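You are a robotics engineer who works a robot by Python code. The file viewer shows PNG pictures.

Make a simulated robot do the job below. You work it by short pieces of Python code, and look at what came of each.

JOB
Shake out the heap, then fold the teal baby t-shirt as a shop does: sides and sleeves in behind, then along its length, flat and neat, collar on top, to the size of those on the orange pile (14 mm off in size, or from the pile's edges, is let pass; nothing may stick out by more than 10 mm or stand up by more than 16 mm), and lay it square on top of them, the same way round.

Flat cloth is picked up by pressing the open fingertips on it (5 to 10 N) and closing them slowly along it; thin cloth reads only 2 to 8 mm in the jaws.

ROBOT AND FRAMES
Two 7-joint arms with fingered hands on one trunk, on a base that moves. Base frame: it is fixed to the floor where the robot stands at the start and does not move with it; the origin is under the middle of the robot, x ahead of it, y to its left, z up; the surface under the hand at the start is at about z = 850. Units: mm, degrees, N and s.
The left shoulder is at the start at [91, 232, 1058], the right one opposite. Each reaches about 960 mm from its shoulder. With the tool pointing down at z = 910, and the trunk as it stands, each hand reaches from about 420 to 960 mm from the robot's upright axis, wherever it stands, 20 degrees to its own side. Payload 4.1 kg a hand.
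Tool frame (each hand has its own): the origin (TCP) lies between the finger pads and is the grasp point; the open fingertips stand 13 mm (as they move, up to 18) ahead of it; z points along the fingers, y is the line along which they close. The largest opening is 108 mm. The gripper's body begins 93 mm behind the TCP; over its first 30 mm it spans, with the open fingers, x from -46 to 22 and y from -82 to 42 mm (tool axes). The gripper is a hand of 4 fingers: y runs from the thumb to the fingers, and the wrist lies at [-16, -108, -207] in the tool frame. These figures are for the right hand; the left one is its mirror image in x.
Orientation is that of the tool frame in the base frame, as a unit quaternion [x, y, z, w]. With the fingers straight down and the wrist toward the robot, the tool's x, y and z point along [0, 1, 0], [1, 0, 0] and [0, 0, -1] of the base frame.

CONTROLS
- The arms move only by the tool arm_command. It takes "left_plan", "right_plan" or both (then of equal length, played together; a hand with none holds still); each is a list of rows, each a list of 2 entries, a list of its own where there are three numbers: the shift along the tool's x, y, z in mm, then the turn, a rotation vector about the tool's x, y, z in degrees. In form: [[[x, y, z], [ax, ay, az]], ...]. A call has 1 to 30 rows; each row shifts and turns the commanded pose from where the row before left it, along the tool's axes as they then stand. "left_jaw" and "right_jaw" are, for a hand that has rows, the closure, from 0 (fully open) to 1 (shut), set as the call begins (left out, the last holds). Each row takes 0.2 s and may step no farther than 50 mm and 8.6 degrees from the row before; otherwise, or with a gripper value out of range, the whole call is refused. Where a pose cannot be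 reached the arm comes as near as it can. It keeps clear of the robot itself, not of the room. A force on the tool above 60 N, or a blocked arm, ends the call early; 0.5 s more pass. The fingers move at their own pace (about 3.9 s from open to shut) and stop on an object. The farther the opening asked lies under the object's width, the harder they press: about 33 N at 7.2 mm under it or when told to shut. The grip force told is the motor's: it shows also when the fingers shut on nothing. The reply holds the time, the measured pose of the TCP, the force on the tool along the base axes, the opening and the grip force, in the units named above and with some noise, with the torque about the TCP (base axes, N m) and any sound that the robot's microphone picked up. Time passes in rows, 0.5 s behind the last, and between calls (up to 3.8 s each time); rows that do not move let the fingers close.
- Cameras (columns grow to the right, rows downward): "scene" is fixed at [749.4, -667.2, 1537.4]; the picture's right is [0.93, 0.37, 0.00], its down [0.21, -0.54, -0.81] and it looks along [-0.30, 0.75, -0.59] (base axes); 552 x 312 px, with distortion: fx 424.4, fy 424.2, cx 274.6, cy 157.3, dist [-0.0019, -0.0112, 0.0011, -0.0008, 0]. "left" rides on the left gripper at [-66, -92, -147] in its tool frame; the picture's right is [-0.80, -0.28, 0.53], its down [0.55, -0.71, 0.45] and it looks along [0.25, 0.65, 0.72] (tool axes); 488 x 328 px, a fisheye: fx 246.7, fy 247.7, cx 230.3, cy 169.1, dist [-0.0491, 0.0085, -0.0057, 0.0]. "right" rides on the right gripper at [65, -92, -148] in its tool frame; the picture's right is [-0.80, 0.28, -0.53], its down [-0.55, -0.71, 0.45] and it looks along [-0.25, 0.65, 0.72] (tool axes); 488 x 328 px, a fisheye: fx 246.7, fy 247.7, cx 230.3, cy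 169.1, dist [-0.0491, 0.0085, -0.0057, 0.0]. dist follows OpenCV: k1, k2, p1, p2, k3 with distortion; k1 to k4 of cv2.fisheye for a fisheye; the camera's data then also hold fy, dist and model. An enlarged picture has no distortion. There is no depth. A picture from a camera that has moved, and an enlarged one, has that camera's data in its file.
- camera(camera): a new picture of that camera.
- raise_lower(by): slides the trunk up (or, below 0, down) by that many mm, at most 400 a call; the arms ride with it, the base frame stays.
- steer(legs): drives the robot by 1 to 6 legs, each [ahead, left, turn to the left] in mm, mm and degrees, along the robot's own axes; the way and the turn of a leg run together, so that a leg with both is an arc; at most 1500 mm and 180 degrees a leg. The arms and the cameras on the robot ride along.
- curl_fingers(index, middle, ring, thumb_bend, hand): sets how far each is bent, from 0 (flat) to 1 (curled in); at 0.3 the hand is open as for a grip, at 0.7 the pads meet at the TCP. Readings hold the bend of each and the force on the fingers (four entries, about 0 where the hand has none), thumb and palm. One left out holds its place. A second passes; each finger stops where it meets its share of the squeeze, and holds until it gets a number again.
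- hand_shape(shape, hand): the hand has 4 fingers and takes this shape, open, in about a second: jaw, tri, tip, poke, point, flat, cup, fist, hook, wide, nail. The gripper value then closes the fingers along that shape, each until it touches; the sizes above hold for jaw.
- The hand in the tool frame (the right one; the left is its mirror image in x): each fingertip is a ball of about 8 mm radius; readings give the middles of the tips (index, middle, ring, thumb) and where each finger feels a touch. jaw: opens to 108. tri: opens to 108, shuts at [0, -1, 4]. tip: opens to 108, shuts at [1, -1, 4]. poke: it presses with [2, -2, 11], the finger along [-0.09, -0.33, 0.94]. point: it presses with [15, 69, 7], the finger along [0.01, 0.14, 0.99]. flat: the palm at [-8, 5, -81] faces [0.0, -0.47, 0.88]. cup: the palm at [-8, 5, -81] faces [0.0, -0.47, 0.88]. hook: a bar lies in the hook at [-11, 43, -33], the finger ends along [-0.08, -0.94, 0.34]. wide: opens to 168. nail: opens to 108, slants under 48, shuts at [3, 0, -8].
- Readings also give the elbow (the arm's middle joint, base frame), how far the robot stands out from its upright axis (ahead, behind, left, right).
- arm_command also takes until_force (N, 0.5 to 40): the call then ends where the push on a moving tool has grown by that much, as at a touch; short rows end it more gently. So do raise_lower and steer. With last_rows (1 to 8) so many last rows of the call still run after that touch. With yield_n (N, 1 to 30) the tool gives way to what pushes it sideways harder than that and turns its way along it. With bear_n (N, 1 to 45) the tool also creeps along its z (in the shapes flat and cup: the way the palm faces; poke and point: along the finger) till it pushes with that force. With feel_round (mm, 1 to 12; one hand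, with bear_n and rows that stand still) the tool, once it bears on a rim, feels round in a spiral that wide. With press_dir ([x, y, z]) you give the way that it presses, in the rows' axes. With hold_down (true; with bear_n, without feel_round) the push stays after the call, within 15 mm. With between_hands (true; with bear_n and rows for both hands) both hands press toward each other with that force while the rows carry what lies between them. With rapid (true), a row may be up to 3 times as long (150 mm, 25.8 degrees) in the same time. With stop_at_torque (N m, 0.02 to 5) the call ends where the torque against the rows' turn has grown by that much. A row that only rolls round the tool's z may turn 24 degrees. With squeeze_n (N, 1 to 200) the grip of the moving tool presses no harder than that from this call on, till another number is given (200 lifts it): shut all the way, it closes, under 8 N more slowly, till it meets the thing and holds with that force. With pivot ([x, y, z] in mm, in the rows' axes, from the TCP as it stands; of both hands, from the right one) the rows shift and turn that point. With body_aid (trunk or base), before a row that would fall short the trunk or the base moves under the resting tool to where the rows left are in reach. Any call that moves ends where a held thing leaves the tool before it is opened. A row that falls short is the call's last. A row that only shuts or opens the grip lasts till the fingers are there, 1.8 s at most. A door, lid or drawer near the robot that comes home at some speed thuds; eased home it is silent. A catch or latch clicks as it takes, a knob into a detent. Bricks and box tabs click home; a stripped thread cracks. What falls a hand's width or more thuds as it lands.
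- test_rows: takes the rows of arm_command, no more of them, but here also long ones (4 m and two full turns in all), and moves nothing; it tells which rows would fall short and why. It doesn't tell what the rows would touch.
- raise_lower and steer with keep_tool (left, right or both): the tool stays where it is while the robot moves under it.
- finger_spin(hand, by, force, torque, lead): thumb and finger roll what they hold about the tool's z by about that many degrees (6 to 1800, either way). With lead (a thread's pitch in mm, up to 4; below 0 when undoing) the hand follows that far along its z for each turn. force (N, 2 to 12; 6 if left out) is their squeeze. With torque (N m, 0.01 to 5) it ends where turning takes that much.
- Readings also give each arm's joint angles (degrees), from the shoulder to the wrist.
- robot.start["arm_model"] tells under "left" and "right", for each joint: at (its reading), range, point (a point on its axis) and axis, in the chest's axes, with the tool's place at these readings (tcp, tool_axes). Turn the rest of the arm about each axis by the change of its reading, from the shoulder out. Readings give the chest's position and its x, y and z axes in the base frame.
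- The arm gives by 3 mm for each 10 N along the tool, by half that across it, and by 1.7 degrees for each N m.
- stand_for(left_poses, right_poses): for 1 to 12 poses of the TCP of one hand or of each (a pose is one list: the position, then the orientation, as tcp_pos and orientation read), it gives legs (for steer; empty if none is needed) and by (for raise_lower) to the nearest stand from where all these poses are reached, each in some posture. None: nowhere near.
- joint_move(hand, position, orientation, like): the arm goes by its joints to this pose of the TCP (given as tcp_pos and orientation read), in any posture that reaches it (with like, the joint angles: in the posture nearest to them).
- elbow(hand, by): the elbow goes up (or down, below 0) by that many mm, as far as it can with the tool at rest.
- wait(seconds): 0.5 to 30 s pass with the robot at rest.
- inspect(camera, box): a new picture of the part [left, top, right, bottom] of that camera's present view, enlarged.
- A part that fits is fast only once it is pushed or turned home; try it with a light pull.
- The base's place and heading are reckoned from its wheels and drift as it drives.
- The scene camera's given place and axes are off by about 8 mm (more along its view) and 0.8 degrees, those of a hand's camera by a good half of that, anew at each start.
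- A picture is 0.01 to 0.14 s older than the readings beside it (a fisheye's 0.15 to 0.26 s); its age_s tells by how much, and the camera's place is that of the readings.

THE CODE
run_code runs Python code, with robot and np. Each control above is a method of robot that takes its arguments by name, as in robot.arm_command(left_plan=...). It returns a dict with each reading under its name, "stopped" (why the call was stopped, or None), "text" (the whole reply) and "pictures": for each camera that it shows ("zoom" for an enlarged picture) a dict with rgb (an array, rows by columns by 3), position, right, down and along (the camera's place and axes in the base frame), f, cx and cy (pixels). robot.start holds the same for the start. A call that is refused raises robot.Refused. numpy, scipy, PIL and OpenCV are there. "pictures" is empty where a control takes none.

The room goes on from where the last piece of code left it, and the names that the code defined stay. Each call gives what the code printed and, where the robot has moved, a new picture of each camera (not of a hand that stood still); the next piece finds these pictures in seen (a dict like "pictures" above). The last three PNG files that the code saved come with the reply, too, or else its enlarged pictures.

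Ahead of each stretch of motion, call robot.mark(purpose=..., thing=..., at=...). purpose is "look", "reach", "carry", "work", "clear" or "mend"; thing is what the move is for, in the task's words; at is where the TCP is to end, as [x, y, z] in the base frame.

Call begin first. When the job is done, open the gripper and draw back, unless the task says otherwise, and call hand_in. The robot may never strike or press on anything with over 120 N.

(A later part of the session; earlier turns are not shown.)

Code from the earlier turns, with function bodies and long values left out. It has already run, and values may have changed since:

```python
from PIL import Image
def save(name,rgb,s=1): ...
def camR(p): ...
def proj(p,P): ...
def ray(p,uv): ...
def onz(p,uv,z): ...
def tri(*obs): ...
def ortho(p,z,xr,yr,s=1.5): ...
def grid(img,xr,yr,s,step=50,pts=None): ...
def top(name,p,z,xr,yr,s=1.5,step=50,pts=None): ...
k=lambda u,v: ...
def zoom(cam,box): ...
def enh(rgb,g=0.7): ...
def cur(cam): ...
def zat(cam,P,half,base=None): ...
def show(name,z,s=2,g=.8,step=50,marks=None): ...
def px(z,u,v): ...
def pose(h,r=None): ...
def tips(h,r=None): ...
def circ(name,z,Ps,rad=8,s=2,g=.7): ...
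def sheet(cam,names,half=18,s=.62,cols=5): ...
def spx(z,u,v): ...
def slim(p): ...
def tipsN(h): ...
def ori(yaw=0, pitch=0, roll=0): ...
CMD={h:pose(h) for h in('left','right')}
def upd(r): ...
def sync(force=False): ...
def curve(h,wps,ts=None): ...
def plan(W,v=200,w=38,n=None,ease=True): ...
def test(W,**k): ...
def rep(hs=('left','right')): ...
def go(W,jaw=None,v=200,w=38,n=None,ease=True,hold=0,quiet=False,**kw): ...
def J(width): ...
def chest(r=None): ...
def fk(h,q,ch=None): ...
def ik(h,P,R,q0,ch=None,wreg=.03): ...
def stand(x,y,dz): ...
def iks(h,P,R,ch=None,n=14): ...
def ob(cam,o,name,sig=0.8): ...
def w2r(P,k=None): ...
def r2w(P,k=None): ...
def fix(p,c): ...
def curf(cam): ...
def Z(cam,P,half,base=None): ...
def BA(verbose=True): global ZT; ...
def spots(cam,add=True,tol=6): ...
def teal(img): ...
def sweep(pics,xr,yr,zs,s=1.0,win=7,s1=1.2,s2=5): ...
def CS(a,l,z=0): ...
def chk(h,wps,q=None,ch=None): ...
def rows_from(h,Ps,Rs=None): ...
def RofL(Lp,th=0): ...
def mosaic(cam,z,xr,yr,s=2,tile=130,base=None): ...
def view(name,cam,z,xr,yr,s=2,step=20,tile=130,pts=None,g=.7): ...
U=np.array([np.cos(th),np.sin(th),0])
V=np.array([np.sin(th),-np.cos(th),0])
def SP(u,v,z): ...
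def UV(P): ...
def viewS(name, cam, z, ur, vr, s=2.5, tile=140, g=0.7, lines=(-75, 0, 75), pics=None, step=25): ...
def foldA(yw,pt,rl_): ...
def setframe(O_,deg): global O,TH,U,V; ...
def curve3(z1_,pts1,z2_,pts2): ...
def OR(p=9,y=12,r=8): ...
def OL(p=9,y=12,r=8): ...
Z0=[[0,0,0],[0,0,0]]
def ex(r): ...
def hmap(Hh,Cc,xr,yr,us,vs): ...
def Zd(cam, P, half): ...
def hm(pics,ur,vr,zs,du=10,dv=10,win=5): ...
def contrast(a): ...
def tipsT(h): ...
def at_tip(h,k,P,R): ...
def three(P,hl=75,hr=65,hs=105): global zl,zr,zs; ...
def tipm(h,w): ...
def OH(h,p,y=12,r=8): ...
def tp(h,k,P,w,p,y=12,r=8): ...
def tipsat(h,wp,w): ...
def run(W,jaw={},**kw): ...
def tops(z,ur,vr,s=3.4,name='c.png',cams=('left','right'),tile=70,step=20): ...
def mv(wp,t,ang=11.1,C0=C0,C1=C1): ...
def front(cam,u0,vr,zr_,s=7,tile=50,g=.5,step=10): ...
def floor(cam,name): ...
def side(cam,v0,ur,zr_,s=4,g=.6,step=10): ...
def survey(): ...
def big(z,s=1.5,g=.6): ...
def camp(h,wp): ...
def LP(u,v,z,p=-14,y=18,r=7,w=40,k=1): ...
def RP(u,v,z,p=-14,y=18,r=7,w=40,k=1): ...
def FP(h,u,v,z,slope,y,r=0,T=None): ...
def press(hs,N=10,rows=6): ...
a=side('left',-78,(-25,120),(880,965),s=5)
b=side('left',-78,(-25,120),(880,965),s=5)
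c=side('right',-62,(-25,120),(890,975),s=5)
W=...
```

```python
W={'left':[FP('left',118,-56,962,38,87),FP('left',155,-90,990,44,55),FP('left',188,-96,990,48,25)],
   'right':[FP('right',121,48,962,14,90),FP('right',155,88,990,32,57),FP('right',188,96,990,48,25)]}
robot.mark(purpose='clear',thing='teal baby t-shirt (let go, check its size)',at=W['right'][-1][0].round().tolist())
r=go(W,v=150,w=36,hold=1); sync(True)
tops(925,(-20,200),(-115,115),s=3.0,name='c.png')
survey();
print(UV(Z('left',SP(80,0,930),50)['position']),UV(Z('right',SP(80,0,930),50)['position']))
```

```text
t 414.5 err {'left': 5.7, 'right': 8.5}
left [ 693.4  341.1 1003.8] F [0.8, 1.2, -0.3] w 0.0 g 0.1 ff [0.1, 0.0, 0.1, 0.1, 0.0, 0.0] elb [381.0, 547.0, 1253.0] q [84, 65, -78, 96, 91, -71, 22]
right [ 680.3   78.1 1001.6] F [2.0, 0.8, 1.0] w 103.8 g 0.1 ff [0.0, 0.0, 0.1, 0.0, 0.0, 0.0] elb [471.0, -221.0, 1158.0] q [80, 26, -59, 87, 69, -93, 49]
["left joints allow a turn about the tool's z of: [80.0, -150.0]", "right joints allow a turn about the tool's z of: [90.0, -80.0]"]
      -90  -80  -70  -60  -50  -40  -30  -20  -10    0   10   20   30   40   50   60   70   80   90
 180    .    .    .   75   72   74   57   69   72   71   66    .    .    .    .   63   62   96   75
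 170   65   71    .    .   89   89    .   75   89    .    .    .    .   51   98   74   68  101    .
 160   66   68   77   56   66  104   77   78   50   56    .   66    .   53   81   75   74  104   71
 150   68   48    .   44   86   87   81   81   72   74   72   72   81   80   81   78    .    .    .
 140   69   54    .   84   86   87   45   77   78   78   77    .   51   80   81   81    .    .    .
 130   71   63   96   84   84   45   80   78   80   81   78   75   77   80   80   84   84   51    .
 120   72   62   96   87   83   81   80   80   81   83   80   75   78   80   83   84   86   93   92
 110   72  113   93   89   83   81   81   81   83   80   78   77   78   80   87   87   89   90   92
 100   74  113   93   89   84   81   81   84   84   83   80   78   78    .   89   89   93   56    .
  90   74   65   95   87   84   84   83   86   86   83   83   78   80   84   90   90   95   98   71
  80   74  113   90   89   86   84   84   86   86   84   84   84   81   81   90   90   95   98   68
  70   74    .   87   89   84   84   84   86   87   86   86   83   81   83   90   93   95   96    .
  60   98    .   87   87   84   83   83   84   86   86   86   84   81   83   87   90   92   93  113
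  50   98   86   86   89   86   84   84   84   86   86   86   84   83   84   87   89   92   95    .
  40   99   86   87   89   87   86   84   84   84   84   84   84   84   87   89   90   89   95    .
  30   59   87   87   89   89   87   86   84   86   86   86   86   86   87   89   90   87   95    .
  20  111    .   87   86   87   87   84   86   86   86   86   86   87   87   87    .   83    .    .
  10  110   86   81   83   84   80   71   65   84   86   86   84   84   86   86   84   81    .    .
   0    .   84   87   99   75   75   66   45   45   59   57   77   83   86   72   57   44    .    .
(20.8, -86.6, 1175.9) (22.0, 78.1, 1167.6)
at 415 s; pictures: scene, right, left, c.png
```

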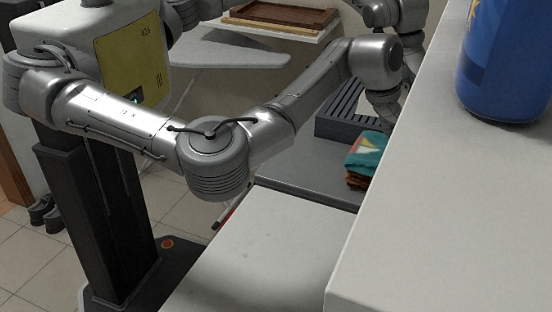

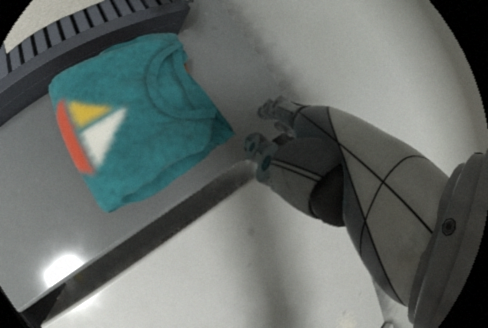

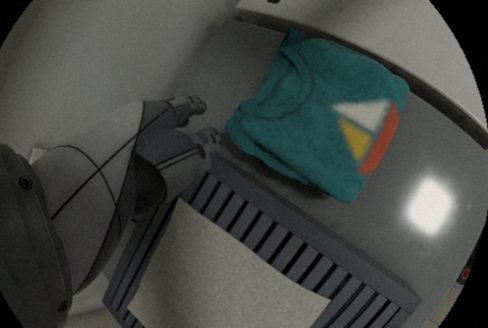

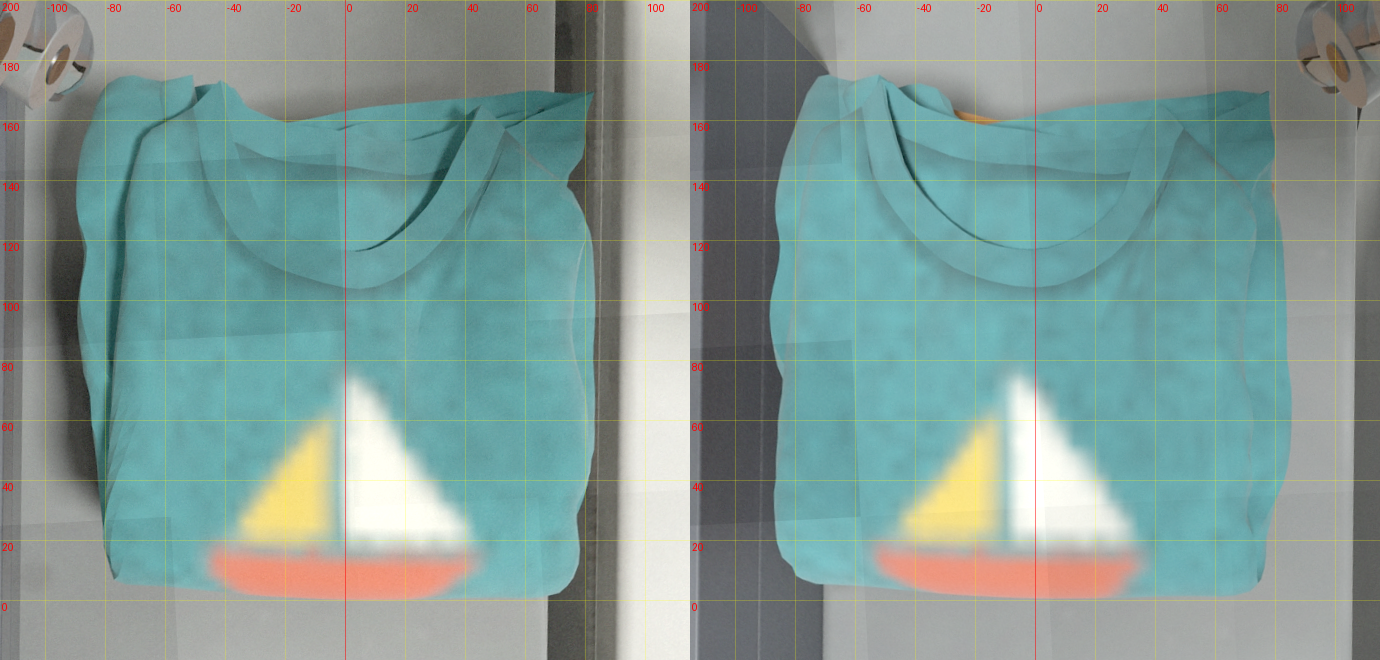

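```python
W={'left':[FP('left',150,-104,985,42,58),FP('left',120,-96,955,35,88),FP('left',118,-88,936,34,90)],
   'right':[FP('right',192,50,995,48,25),FP('right',194,0,998,48,25),FP('right',194,-22,998,48,25)]}
for h in W: wp=W[h][-1]; print(UV(wp[0]),UV(camp(h,wp)),(wp[0]+wp[1].apply([16 if h=='left' else -16,-108,-207])).round())
test(W)
```

```text
(106.8, -204.5, 926.7) (40.8, -280.6, 1082.5) [ 746.  496. 1144.]
(84.8, 16.6, 1017.2) (24.5, -27.0, 1186.8) [ 669.  165. 1249.]
11 rows: every row is in reach
left fingertips at the last pose, as now bent (base frame): [[707.0, 306.0, 942.0], [731.0, 295.0, 935.0], [755.0, 302.0, 941.0], [708.0, 355.0, 951.0]]
right fingertips at the last pose, as now bent (base frame): [[786.0, 243.0, 1007.0], [803.0, 224.0, 998.0], [804.0, 199.0, 1006.0], [742.0, 227.0, 1028.0]]
at 415 s; pictures: scene
```

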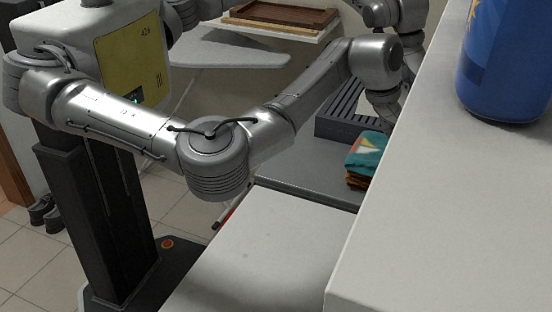

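```python
robot.mark(purpose='reach',thing='teal baby t-shirt (left flap of the lower half)',at=W['left'][-1][0].round().tolist())
r=go(W,v=150,w=36,hold=1); sync(True)
print([UV(t) for t in tips('left')],[UV(t) for t in tips('right')])
viewS('c.png','right',922,(-10,195),(-115,20),s=4.5,tile=70,step=10,g=.6);
a=side('left',-80,(-15,150),(890,965),s=5); Image.fromarray(a).save('a.png')
```

```text
t 417.4 err {'left': 1.1, 'right': 1.0}
left [725.9 410.5 926.9] F [0.5, 1.1, -1.7] w 0.0 g 0.0 ff [0.0, 0.0, 0.0, 0.0, 0.0, 0.1] elb [401.0, 529.0, 1180.0] q [72, 57, -64, 63, 117, -81, -74]
right [ 692.2  190.9 1017.5] F [2.5, -0.3, 0.3] w 103.8 g 0.0 ff [0.0, 0.2, 0.1, 0.1, 0.1, 0.0] elb [471.0, -113.0, 1179.0] q [88, 11, -60, 68, 68, -90, 48]
["left joints allow a turn about the tool's z of: [30.0, -180.0]", "right joints allow a turn about the tool's z of: [50.0, -60.0]"]
[(94.0, -97.5, 942.6), (119.2, -88.5, 935.3), (142.6, -96.2, 941.4), (92.8, -146.5, 950.3)] [(176.6, -39.4, 1007.3), (194.3, -21.1, 998.3), (197.5, 3.5, 1006.3), (133.6, -20.6, 1027.2)]
at 417 s; pictures: scene, right, left, c.png, a.png
```

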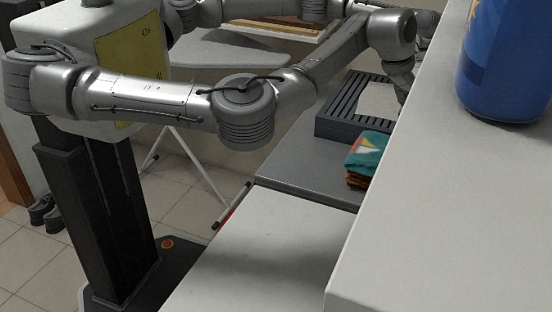

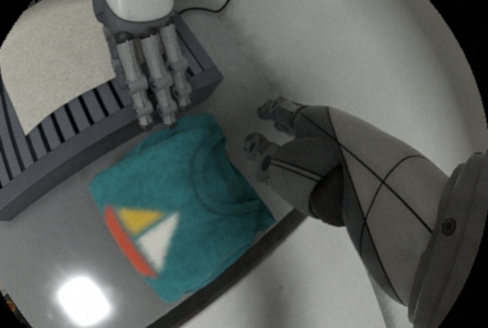

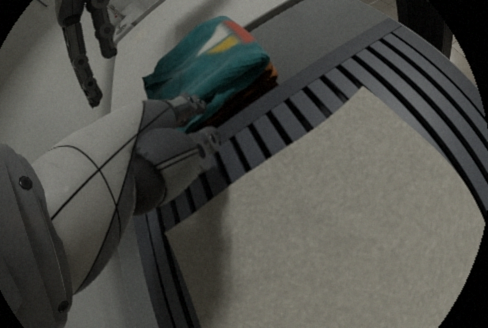

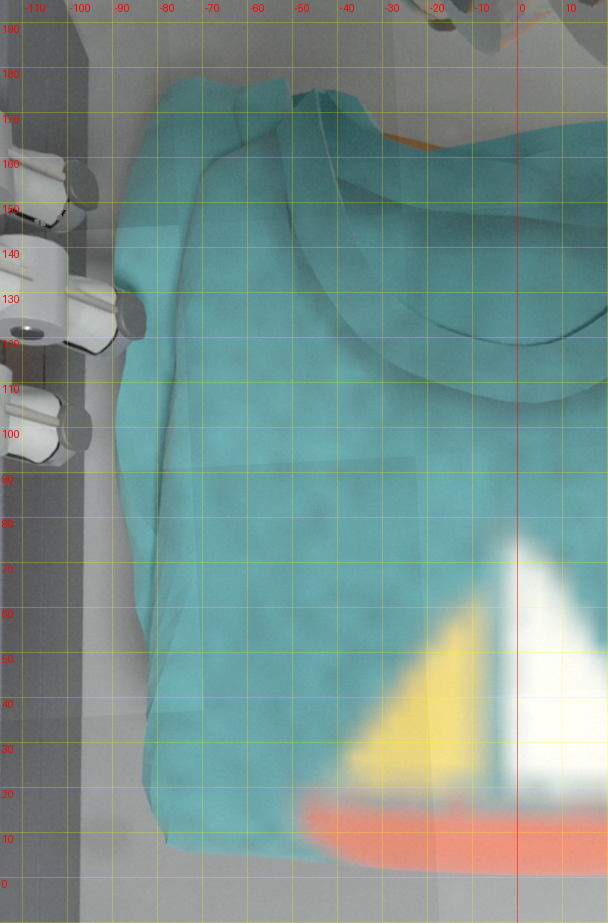

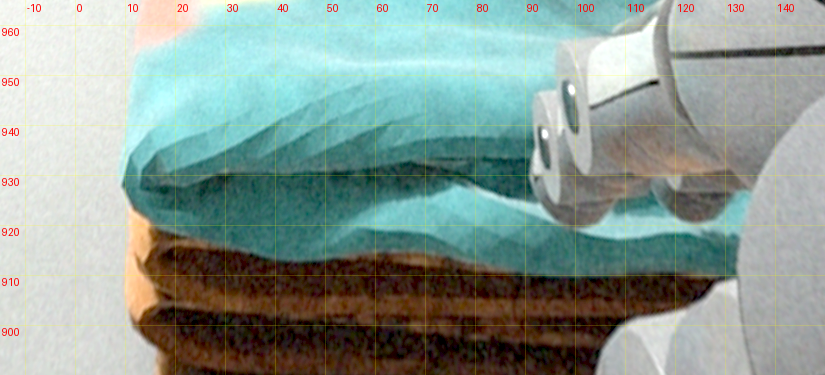

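```python
W={'left':[FP('left',118,-85,930,34,90),FP('left',118,-77,926,33,90),FP('left',118,-67,924,33,90)]}
robot.mark(purpose='work',thing='teal baby t-shirt (slide the left flap inward)',at=W['left'][-1][0].round().tolist())
r=go(W,v=30,w=20,hold=2)
print([UV(t) for t in tips('left')])
def look_l():
    viewS('c.png','right',922,(-10,195),(-115,20),s=4.0,tile=70,step=10,g=.6); c=np.array(Image.open('c.png'))
    a=side('left',-80,(-15,150),(885,970),s=4.8)
    a=np.pad(a,((0,c.shape[0]-a.shape[0]),(0,0),(0,0))); Image.fromarray(np.hstack([c,a])).save('c.png')
look_l()
```

```text
t 419.3 err {'left': 1.0}
left [724.6 391.2 912.5] F [0.0, 1.4, -1.7] w 0.0 g 0.0 ff [0.1, 0.1, 0.1, 0.0, 0.0, 0.1] elb [400.0, 529.0, 1170.0] q [71, 56, -63, 66, 117, -78, -73]
["left joints allow a turn about the tool's z of: [40.0, -170.0]"]
[(93.8, -78.6, 931.0), (119.1, -69.4, 924.2), (142.4, -77.3, 930.2), (92.5, -127.8, 937.4)]
at 419 s; pictures: scene, left, c.png
```

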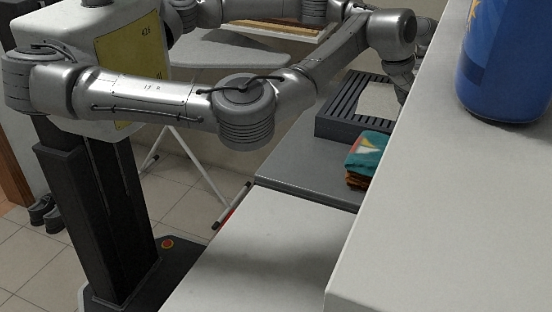

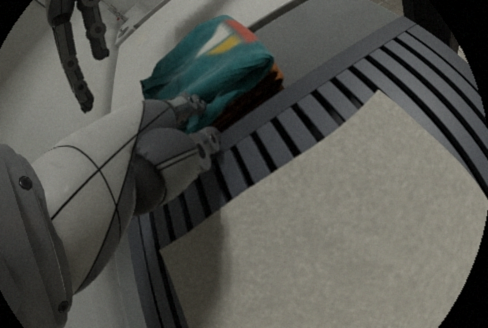

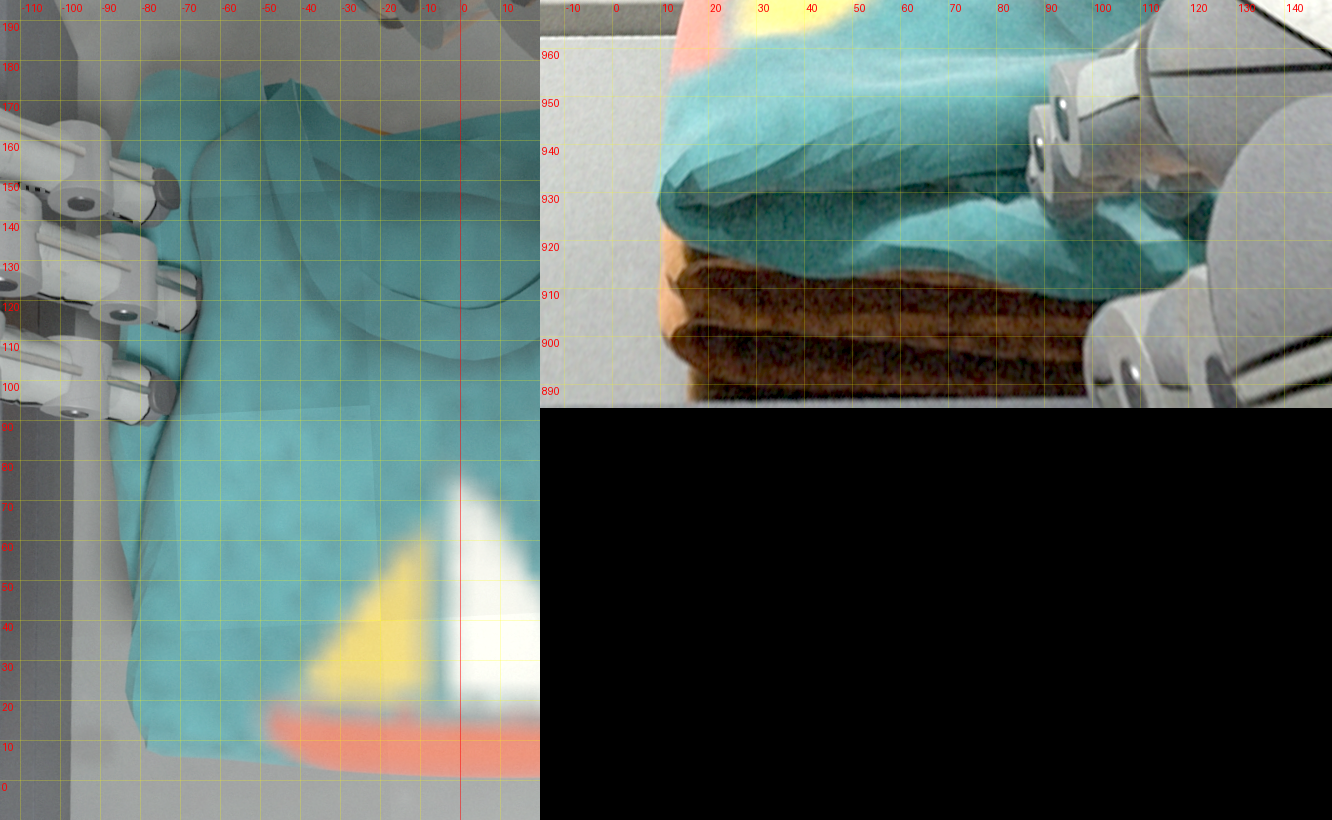

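```python
d=CMD['left'][1].inv().apply([0,0,-1.]); s_=CMD['left'][1].inv().apply(V*13/4)
r=upd(robot.arm_command(left_plan=[Z0]*3+[[s_.round(3).tolist(),[0,0,0]]]*4+[Z0],bear_n=4,press_dir=d.round(4).tolist())); sync(True); rep(['left']); ex(r)
print([UV(t) for t in tips('left')])
look_l()
```

```text
left [723.5 377.9 905.4] F [0.4, 3.1, 3.4] w 0.0 g 0.0 ff [0.0, 0.1, 0.0, 0.0, 0.0, 0.1] elb [401.0, 527.0, 1163.0] q [70, 56, -63, 66, 117, -77, -72]
[]
[(93.3, -65.6, 925.6), (118.1, -54.4, 919.8), (142.0, -64.3, 924.9), (92.0, -114.9, 931.1)]
at 421 s; pictures: scene, left, c.png
```

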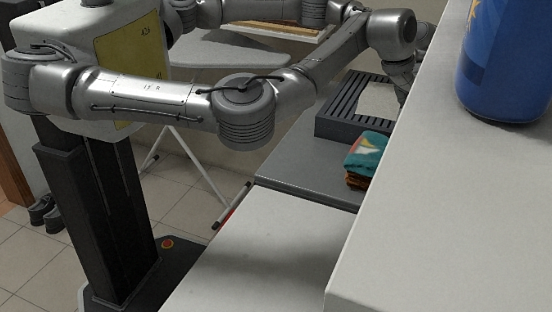

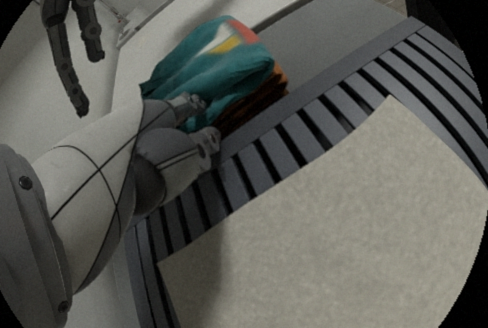

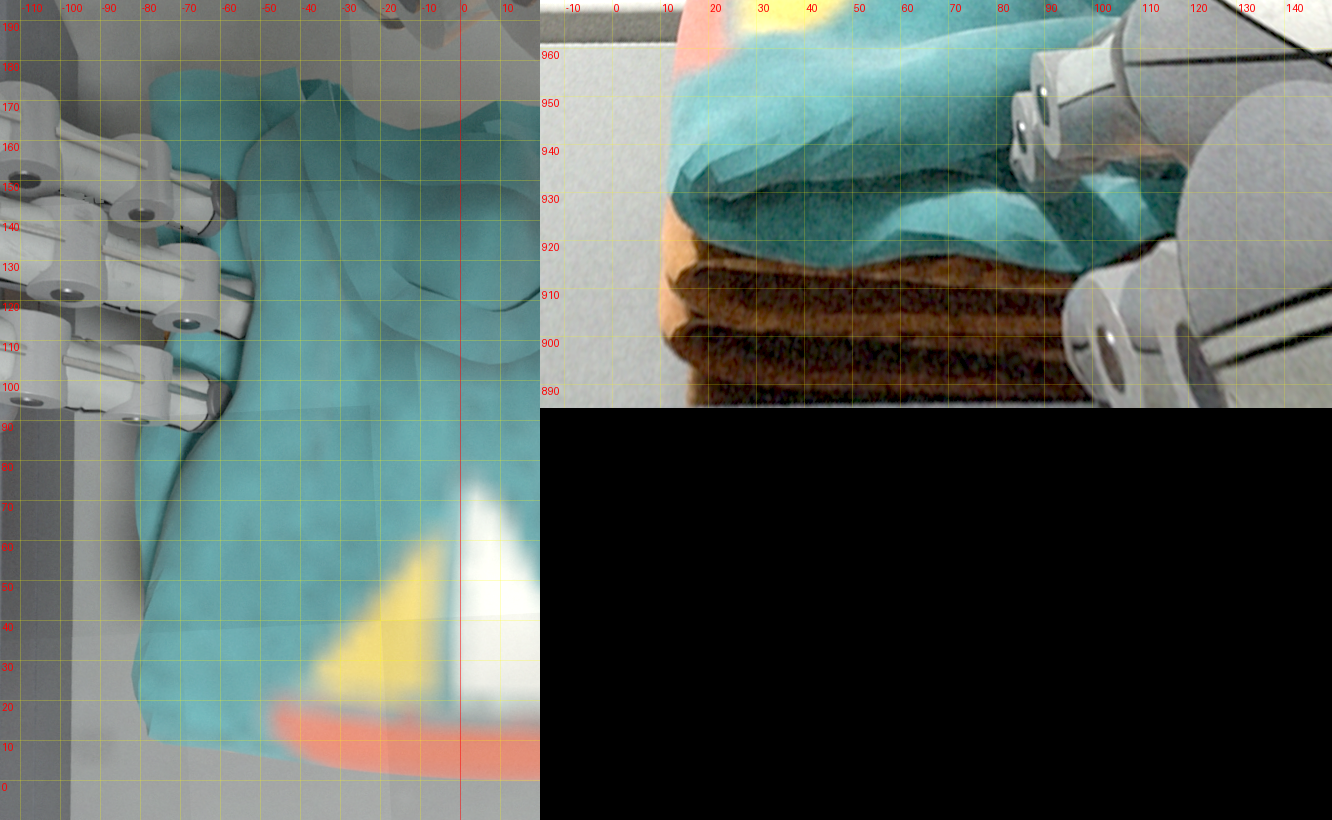

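```python
viewS('c.png','right',922,(-10,195),(-115,115),s=4.0,tile=70,step=10,g=.5);
three(SP(100,10,930),80,90,120)
```

```text
at 421 s; pictures: c.png, a.png, b.png
```

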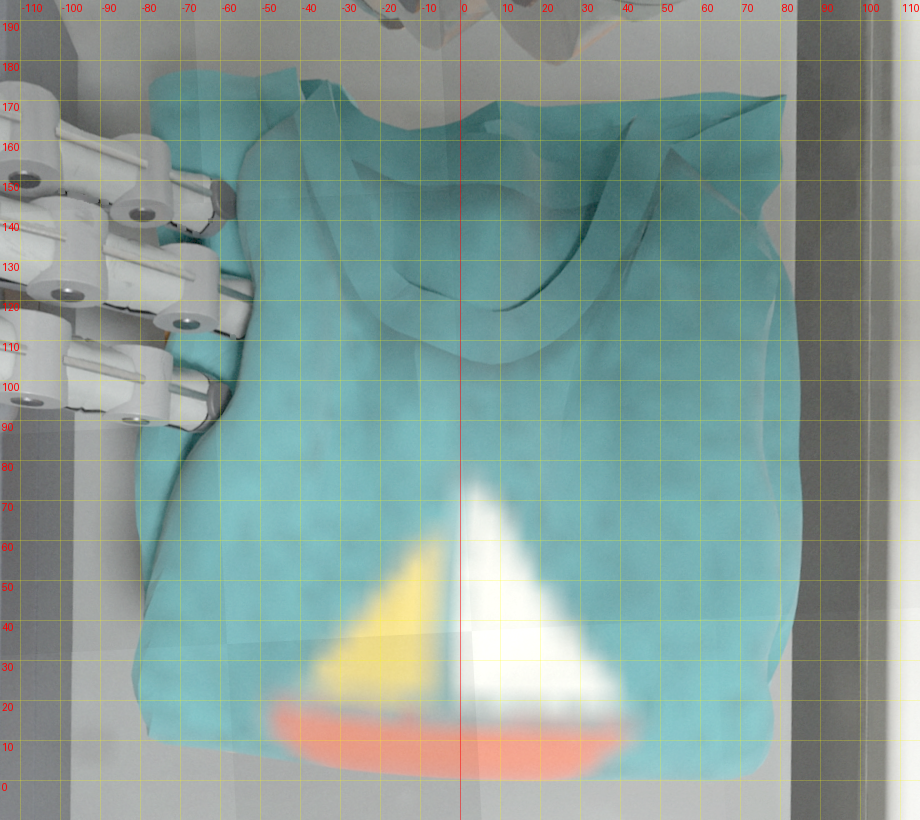

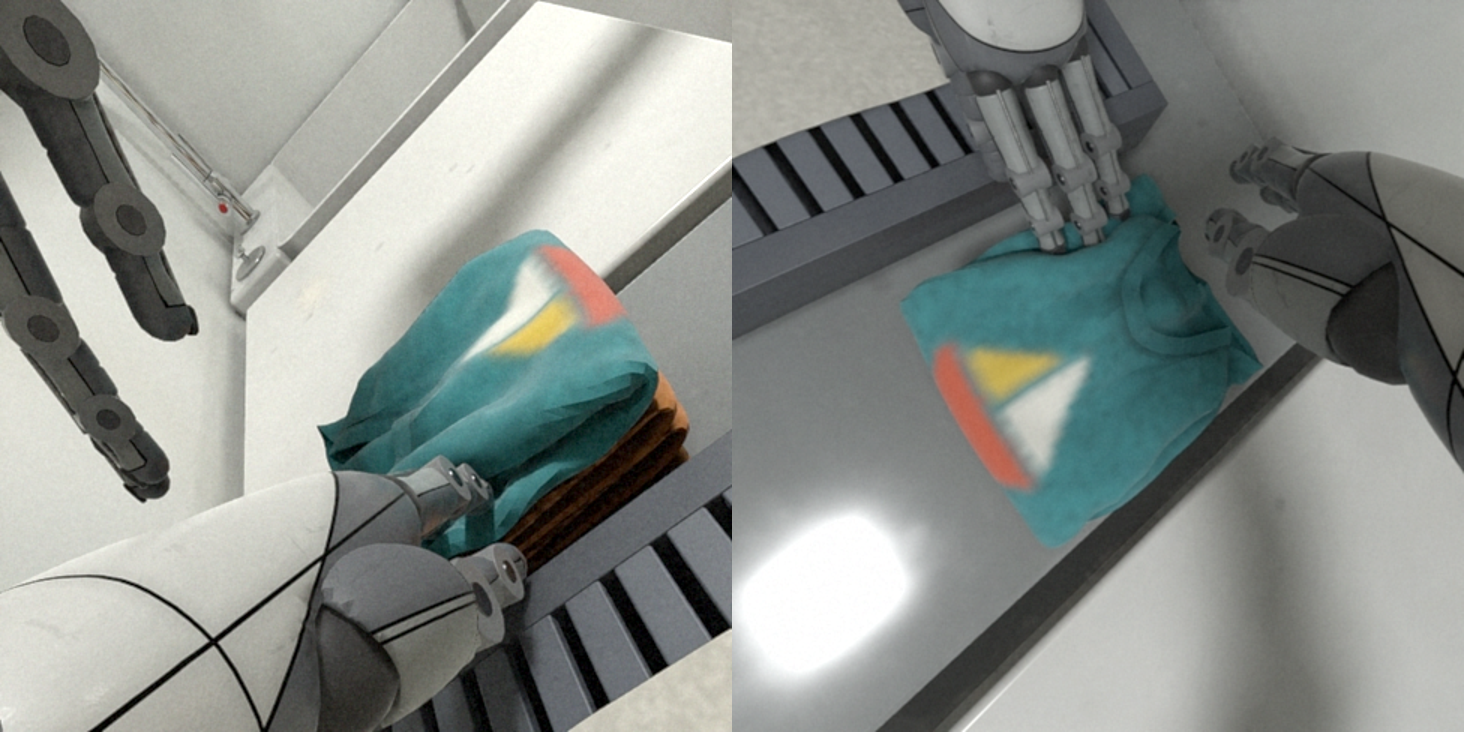

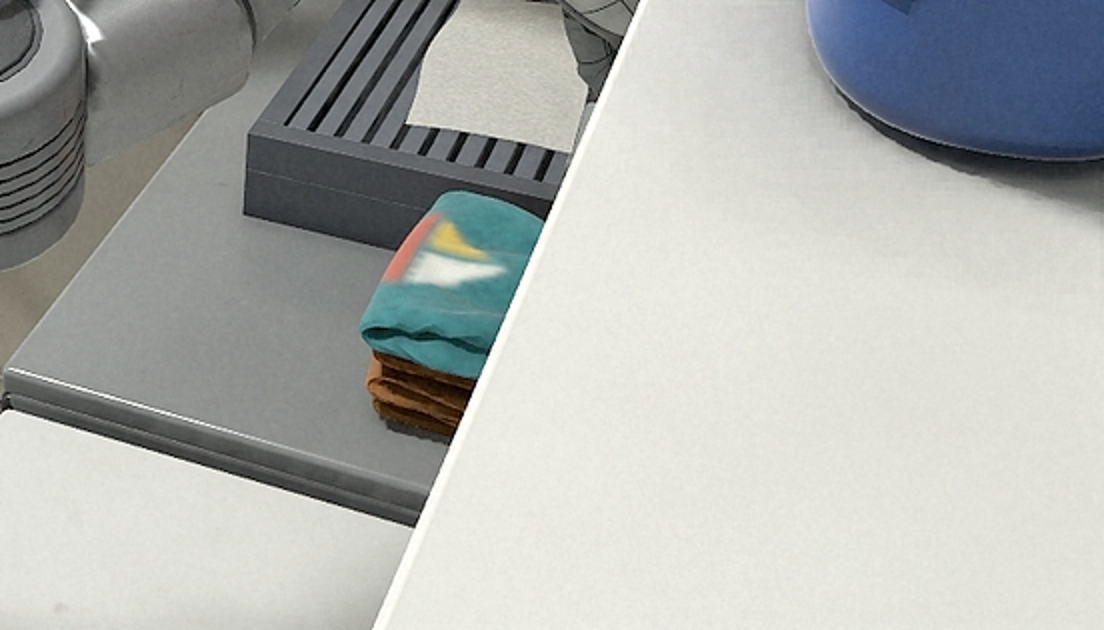

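```python
def rel(h,d,n=2,hold=1,**kw):
    p,R=CMD[h]; return go({h:[(p+d[0]*U+d[1]*V+np.array([0,0,d[2]]),R)]},n=n,hold=hold,quiet=True,**kw)
robot.mark(purpose='mend',thing='teal baby t-shirt (roll the left fold inward)',at=(pose('left')[0]+[0,-8,4]).round().tolist())
rel('left',(0,0,3.5),n=1)
print([UV(t) for t in tips('left')]); rep(['left'])
viewS('a.png','right',922,(40,190),(-100,-20),s=5.5,tile=70,step=10,g=.5); a=np.array(Image.open('a.png'))
rel('left',(0,9,0),n=3)
print([UV(t) for t in tips('left')]); rep(['left'])
viewS('a.png','right',922,(40,190),(-100,-20),s=5.5,tile=70,step=10,g=.5); b=np.array(Image.open('a.png'))
Image.fromarray(np.hstack([a,b])).save('a.png')
```

```text
["left joints allow a turn about the tool's z of: [40.0, -160.0]"]
[(93.4, -65.4, 927.5), (117.4, -55.4, 919.6), (142.0, -64.0, 926.7), (92.2, -114.6, 933.3)]
left [723.7 377.8 907.9] F [0.2, 2.0, 1.0] w 0.0 g 0.1 ff [0.0, 0.0, 0.1, 0.0, 0.0, 0.0] elb [401.0, 527.0, 1165.0] q [70, 56, -63, 67, 116, -78, -72]
["left joints allow a turn about the tool's z of: [40.0, -160.0]"]
[(93.4, -56.6, 925.2), (118.7, -44.1, 921.5), (142.0, -55.2, 924.1), (92.2, -105.8, 931.6)]
left [723.1 369.2 906.6] F [0.5, 1.3, 0.7] w 0.0 g 0.0 ff [0.1, 0.0, 0.0, 0.0, 0.0, 0.0] elb [403.0, 524.0, 1165.0] q [70, 55, -63, 68, 116, -77, -70]
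at 424 s; pictures: scene, left, a.png
```

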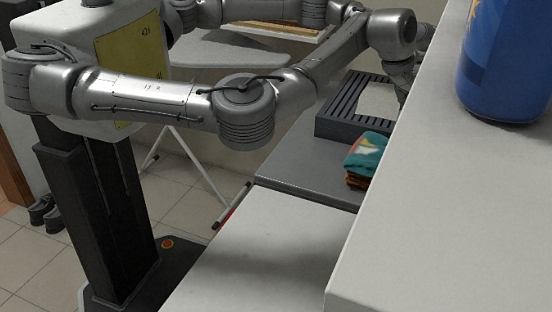

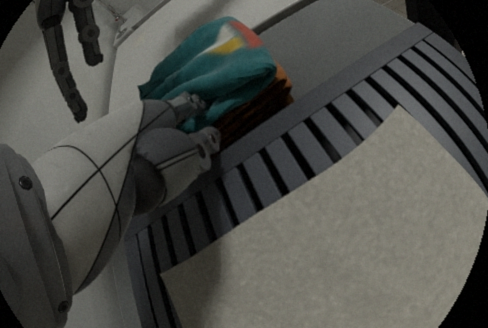

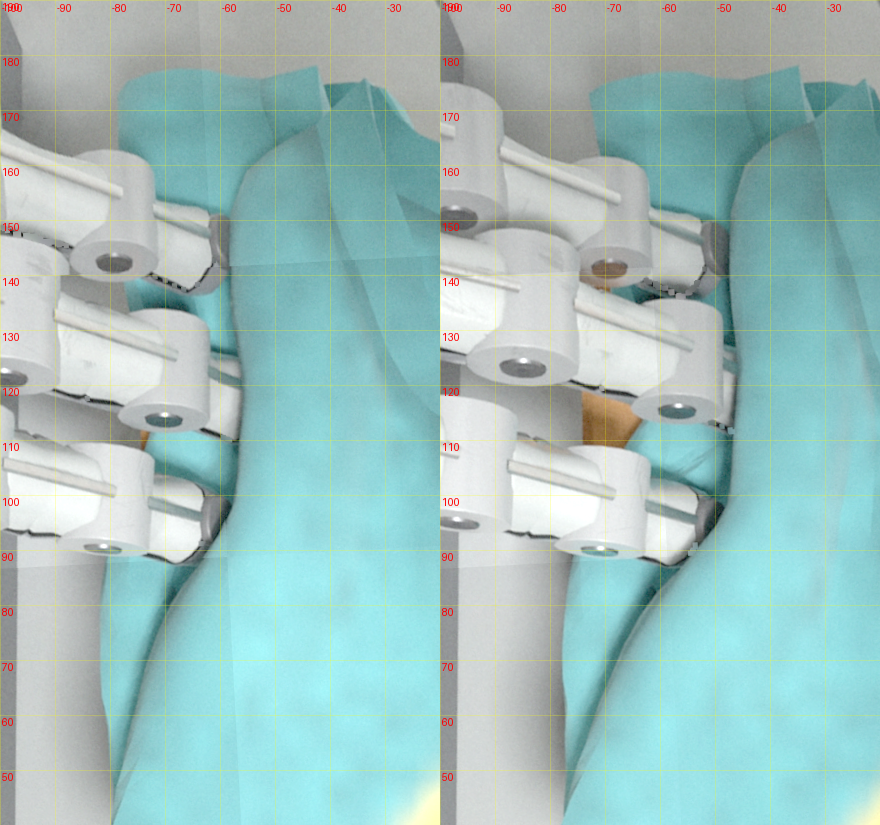

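```python
def lv():
    viewS('a.png','right',922,(20,190),(-100,0),s=4.5,tile=70,step=10,g=.5); return np.array(Image.open('a.png'))
rel('left',(0,0,5),n=1,hold=2); print([UV(t) for t in tips('left')]); a=lv()
rel('left',(0,-6,7),n=2,hold=2); print([UV(t) for t in tips('left')]); b=lv()
Image.fromarray(np.hstack([a,b])).save('a.png')
c=side('left',-75,(-15,150),(885,970),s=5); Image.fromarray(c).save('b.png')
```

```text
["left joints allow a turn about the tool's z of: [40.0, -160.0]"]
[(93.0, -56.3, 930.3), (118.6, -46.7, 922.5), (141.6, -54.9, 929.2), (91.8, -105.4, 936.7)]
["left joints allow a turn about the tool's z of: [40.0, -160.0]"]
[(93.3, -62.6, 936.9), (117.3, -57.5, 924.5), (141.9, -61.2, 935.8), (92.1, -111.7, 943.3)]
at 426 s; pictures: scene, left, a.png, b.png
```

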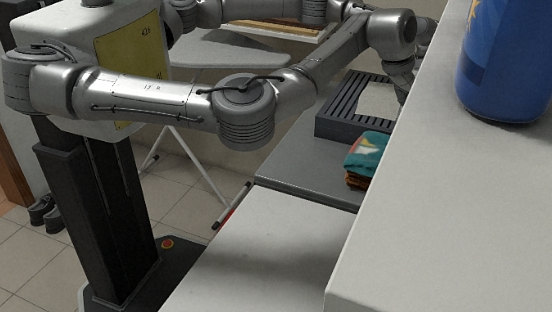

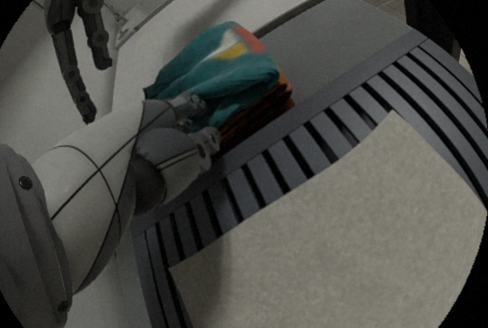

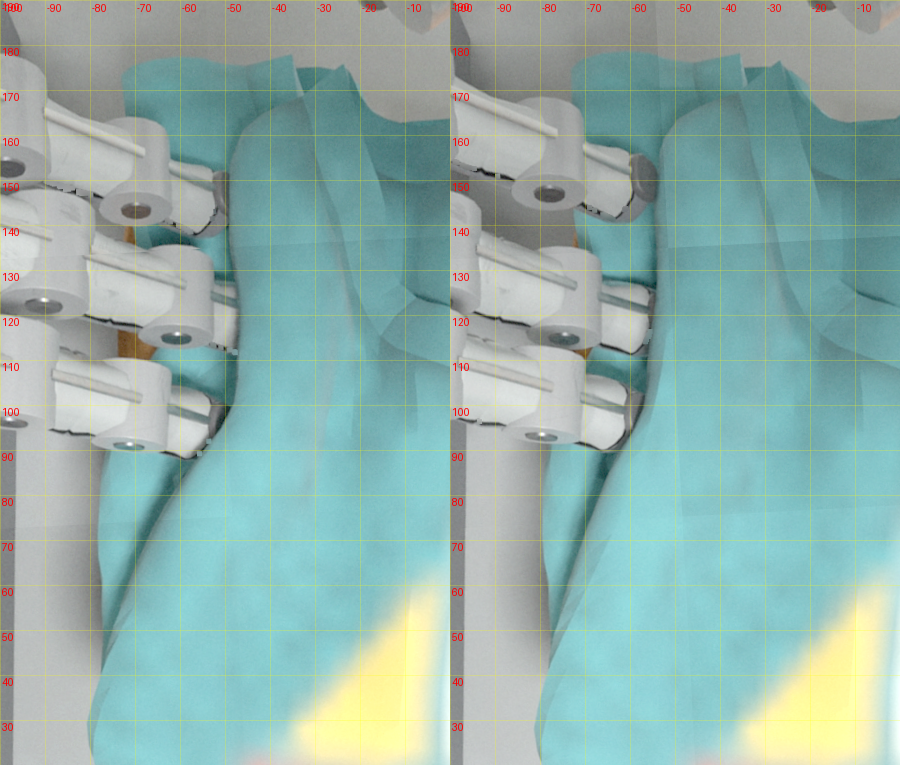

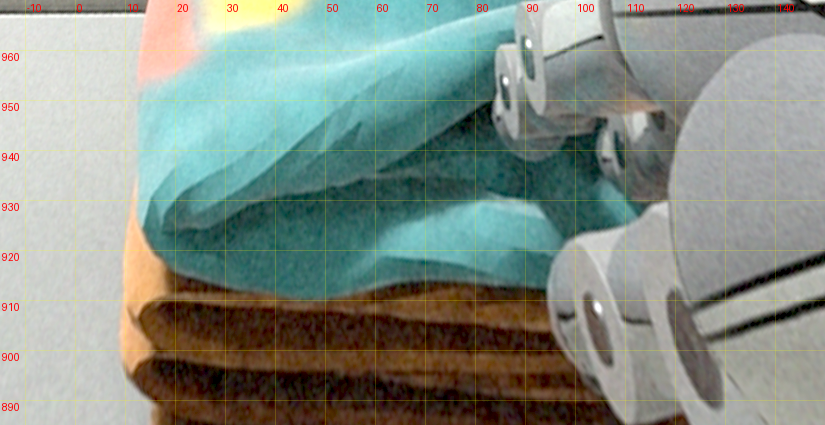

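```python
sync(True)
W={'left':[FP('left',118,-62,942,33,90),FP('left',116,-84,950,34,90),FP('left',112,-108,966,35,90)]}
robot.mark(purpose='clear',thing='teal baby t-shirt (left side)',at=W['left'][-1][0].round().tolist())
r=go(W,v=50,w=20,hold=2); print([UV(t) for t in tips('left')])
viewS('c.png','right',925,(-10,195),(-115,115),s=4.0,tile=70,step=10,g=.5);
c=side('left',-75,(-15,150),(885,970),s=5); Image.fromarray(c).save('b.png')
three(SP(100,-10,930),70,90,120); 
Image.fromarray(c).save('b.png')
```

```text
t 428.6 err {'left': 0.5}
left [720.7 431.7 959.1] F [0.0, -0.6, -1.5] w 0.0 g 0.1 ff [0.1, 0.0, 0.0, 0.0, 0.1, 0.0] elb [392.0, 540.0, 1196.0] q [74, 60, -63, 64, 117, -84, -74]
["left joints allow a turn about the tool's z of: [40.0, -230.0]"]
[(87.2, -118.3, 973.2), (111.5, -111.6, 962.2), (135.8, -116.7, 972.2), (86.2, -167.1, 981.6)]
at 429 s; pictures: scene, left, c.png, a.png, b.png
```

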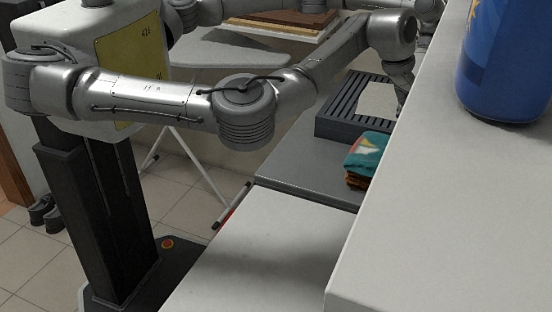

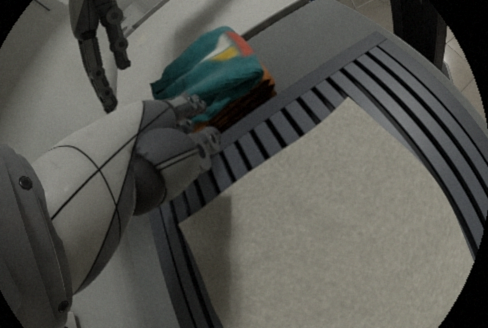

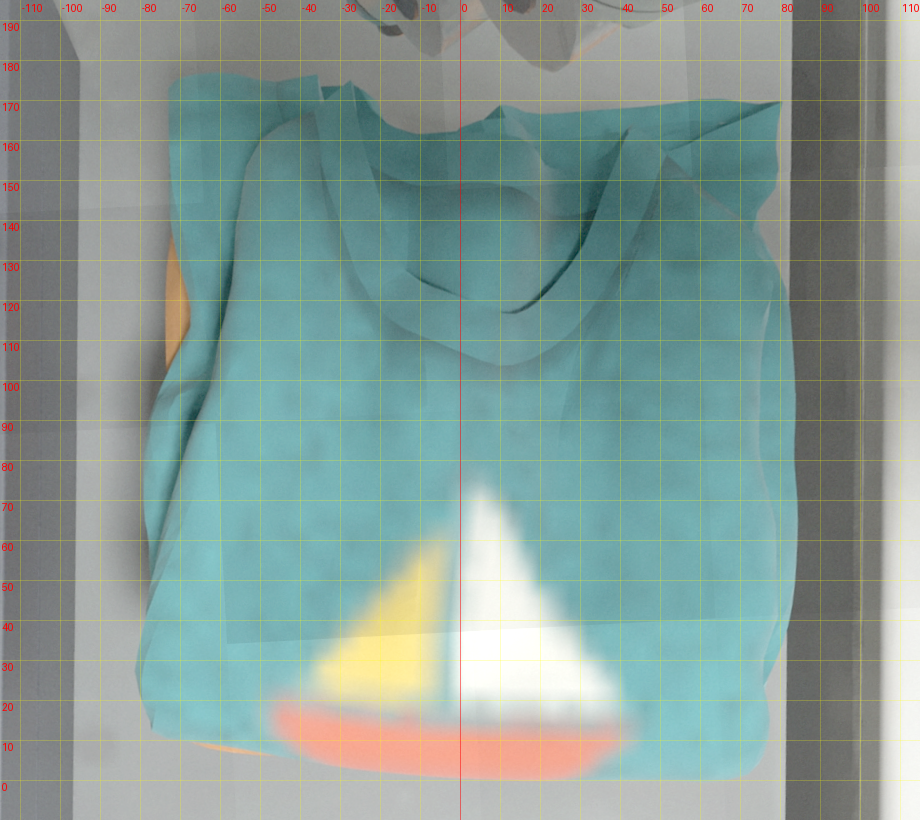

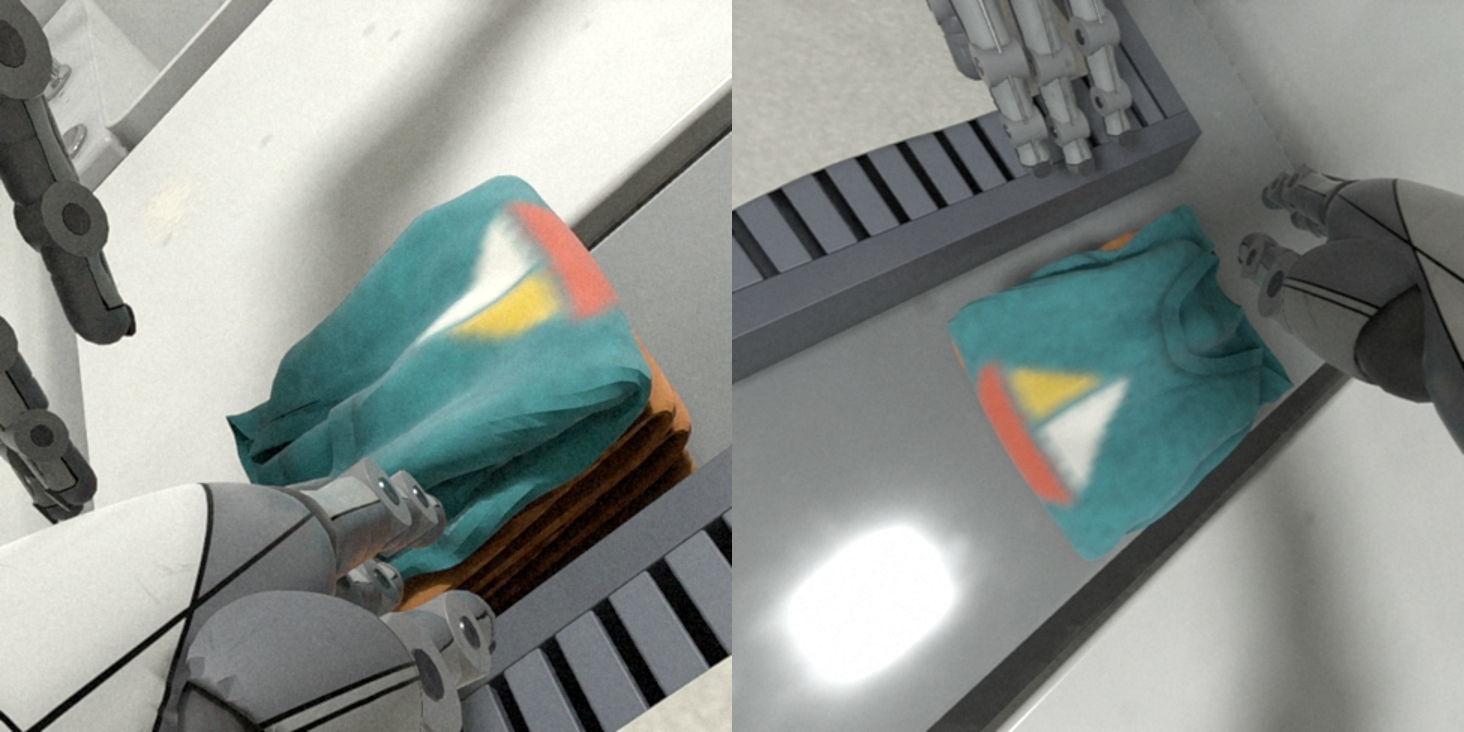

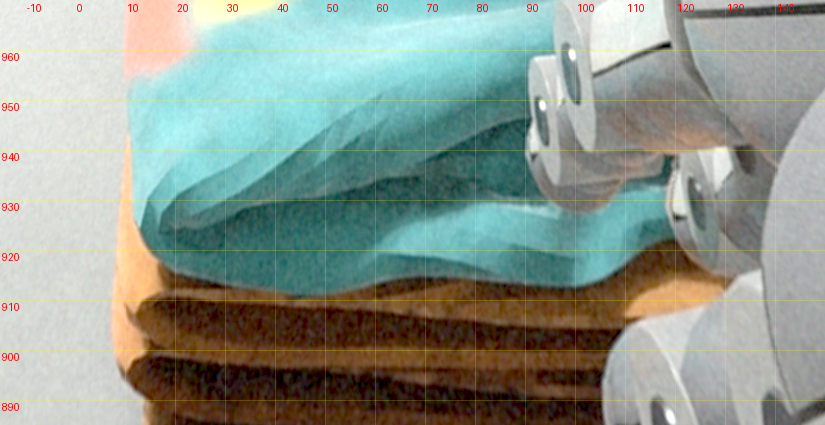

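```python
survey();
a=side('left',-40,(-15,190),(900,985),s=4); b=side('left',5,(-15,190),(900,985),s=4); c=side('scene',-45,(-15,190),(900,985),s=4)
Image.fromarray(np.vstack([a,b,c])).save('a.png')
print(UV(Z('left',SP(80,0,930),50)['position']),UV(Z('right',SP(80,0,930),50)['position']))
```

```text
-90  -80  -70  -60  -50  -40  -30  -20  -10    0   10   20   30   40   50   60   70   80   90
 180   77   77    .  101    .   75   95    .   45   99   66   59    .   65   63   60   74   68    .
 170   74  113   50   51    .   99   99   86   83   89    .   80   86   86   83   83   75    .    .
 160   71  107   47   80   84  110  105  105   93   93   98   87   96   92   87   86   72    .   50
 150   68   98  101   99   44   90   90  113  113  113  111  104   98   78   89   44   74    .   63
 140   65   80  111  101  101   89    .    .  113   65   59   54   98   80    .    .    .   65   66
 130   62  113  111    .    .    .    .    .   89   89   84   83   90   80   80    .   66   44   72
 120   68   66    .    .   93   93    .  105   89   89    .   89   89   78   84  105   90   57   74
 110   60   83   47   53    .    .   87   86   90   90  101    .   78   80   86   93   90    .   74
 100   44   80    .  108  101    .   54  108   86   63    .   47   45   81   89    .    .    .    .
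  90   44   84    .   60   98    .   87   87   56   65   80   77   47   69   51    .    .    .   84
  80   81   84   77   92   95    .  110   93   93   66    .   80   71   71   92    .    .   98   83
  70   83   62   63   90   96   69    .   87   90    .   89   68  111   95   90   92    .  107   90
  60   81   81   63   96   99  113   84   89   89   89   87   87   50    .   87   72   78  113   98
  50   44   62   62   99    .   44   86   86   45   87   86  111   84   84    .   90   93  101   75
  40   78   62   62   92   56   87   86   86   87   86   84   81   84   86   87   95   93  101   75
  30   92  101   62   89   89   87   87   86   87   86   86   83   87   87   87   93   92  102   44
  20   92   99   83   86   86   87   87   86   86   86   86   78   48   47   96    .   44  104   60
  10   77    .   80   77   45  110   83   77   72   60   59   54   47   48   45  101   86  110   69
   0    .  113    .    .    .    .   81   75   65   59   54   50   48   47   45  102   87    .    .
(39.4, -299.2, 1119.1) (26.9, -29.0, 1184.9)
at 429 s; pictures: a.png
```

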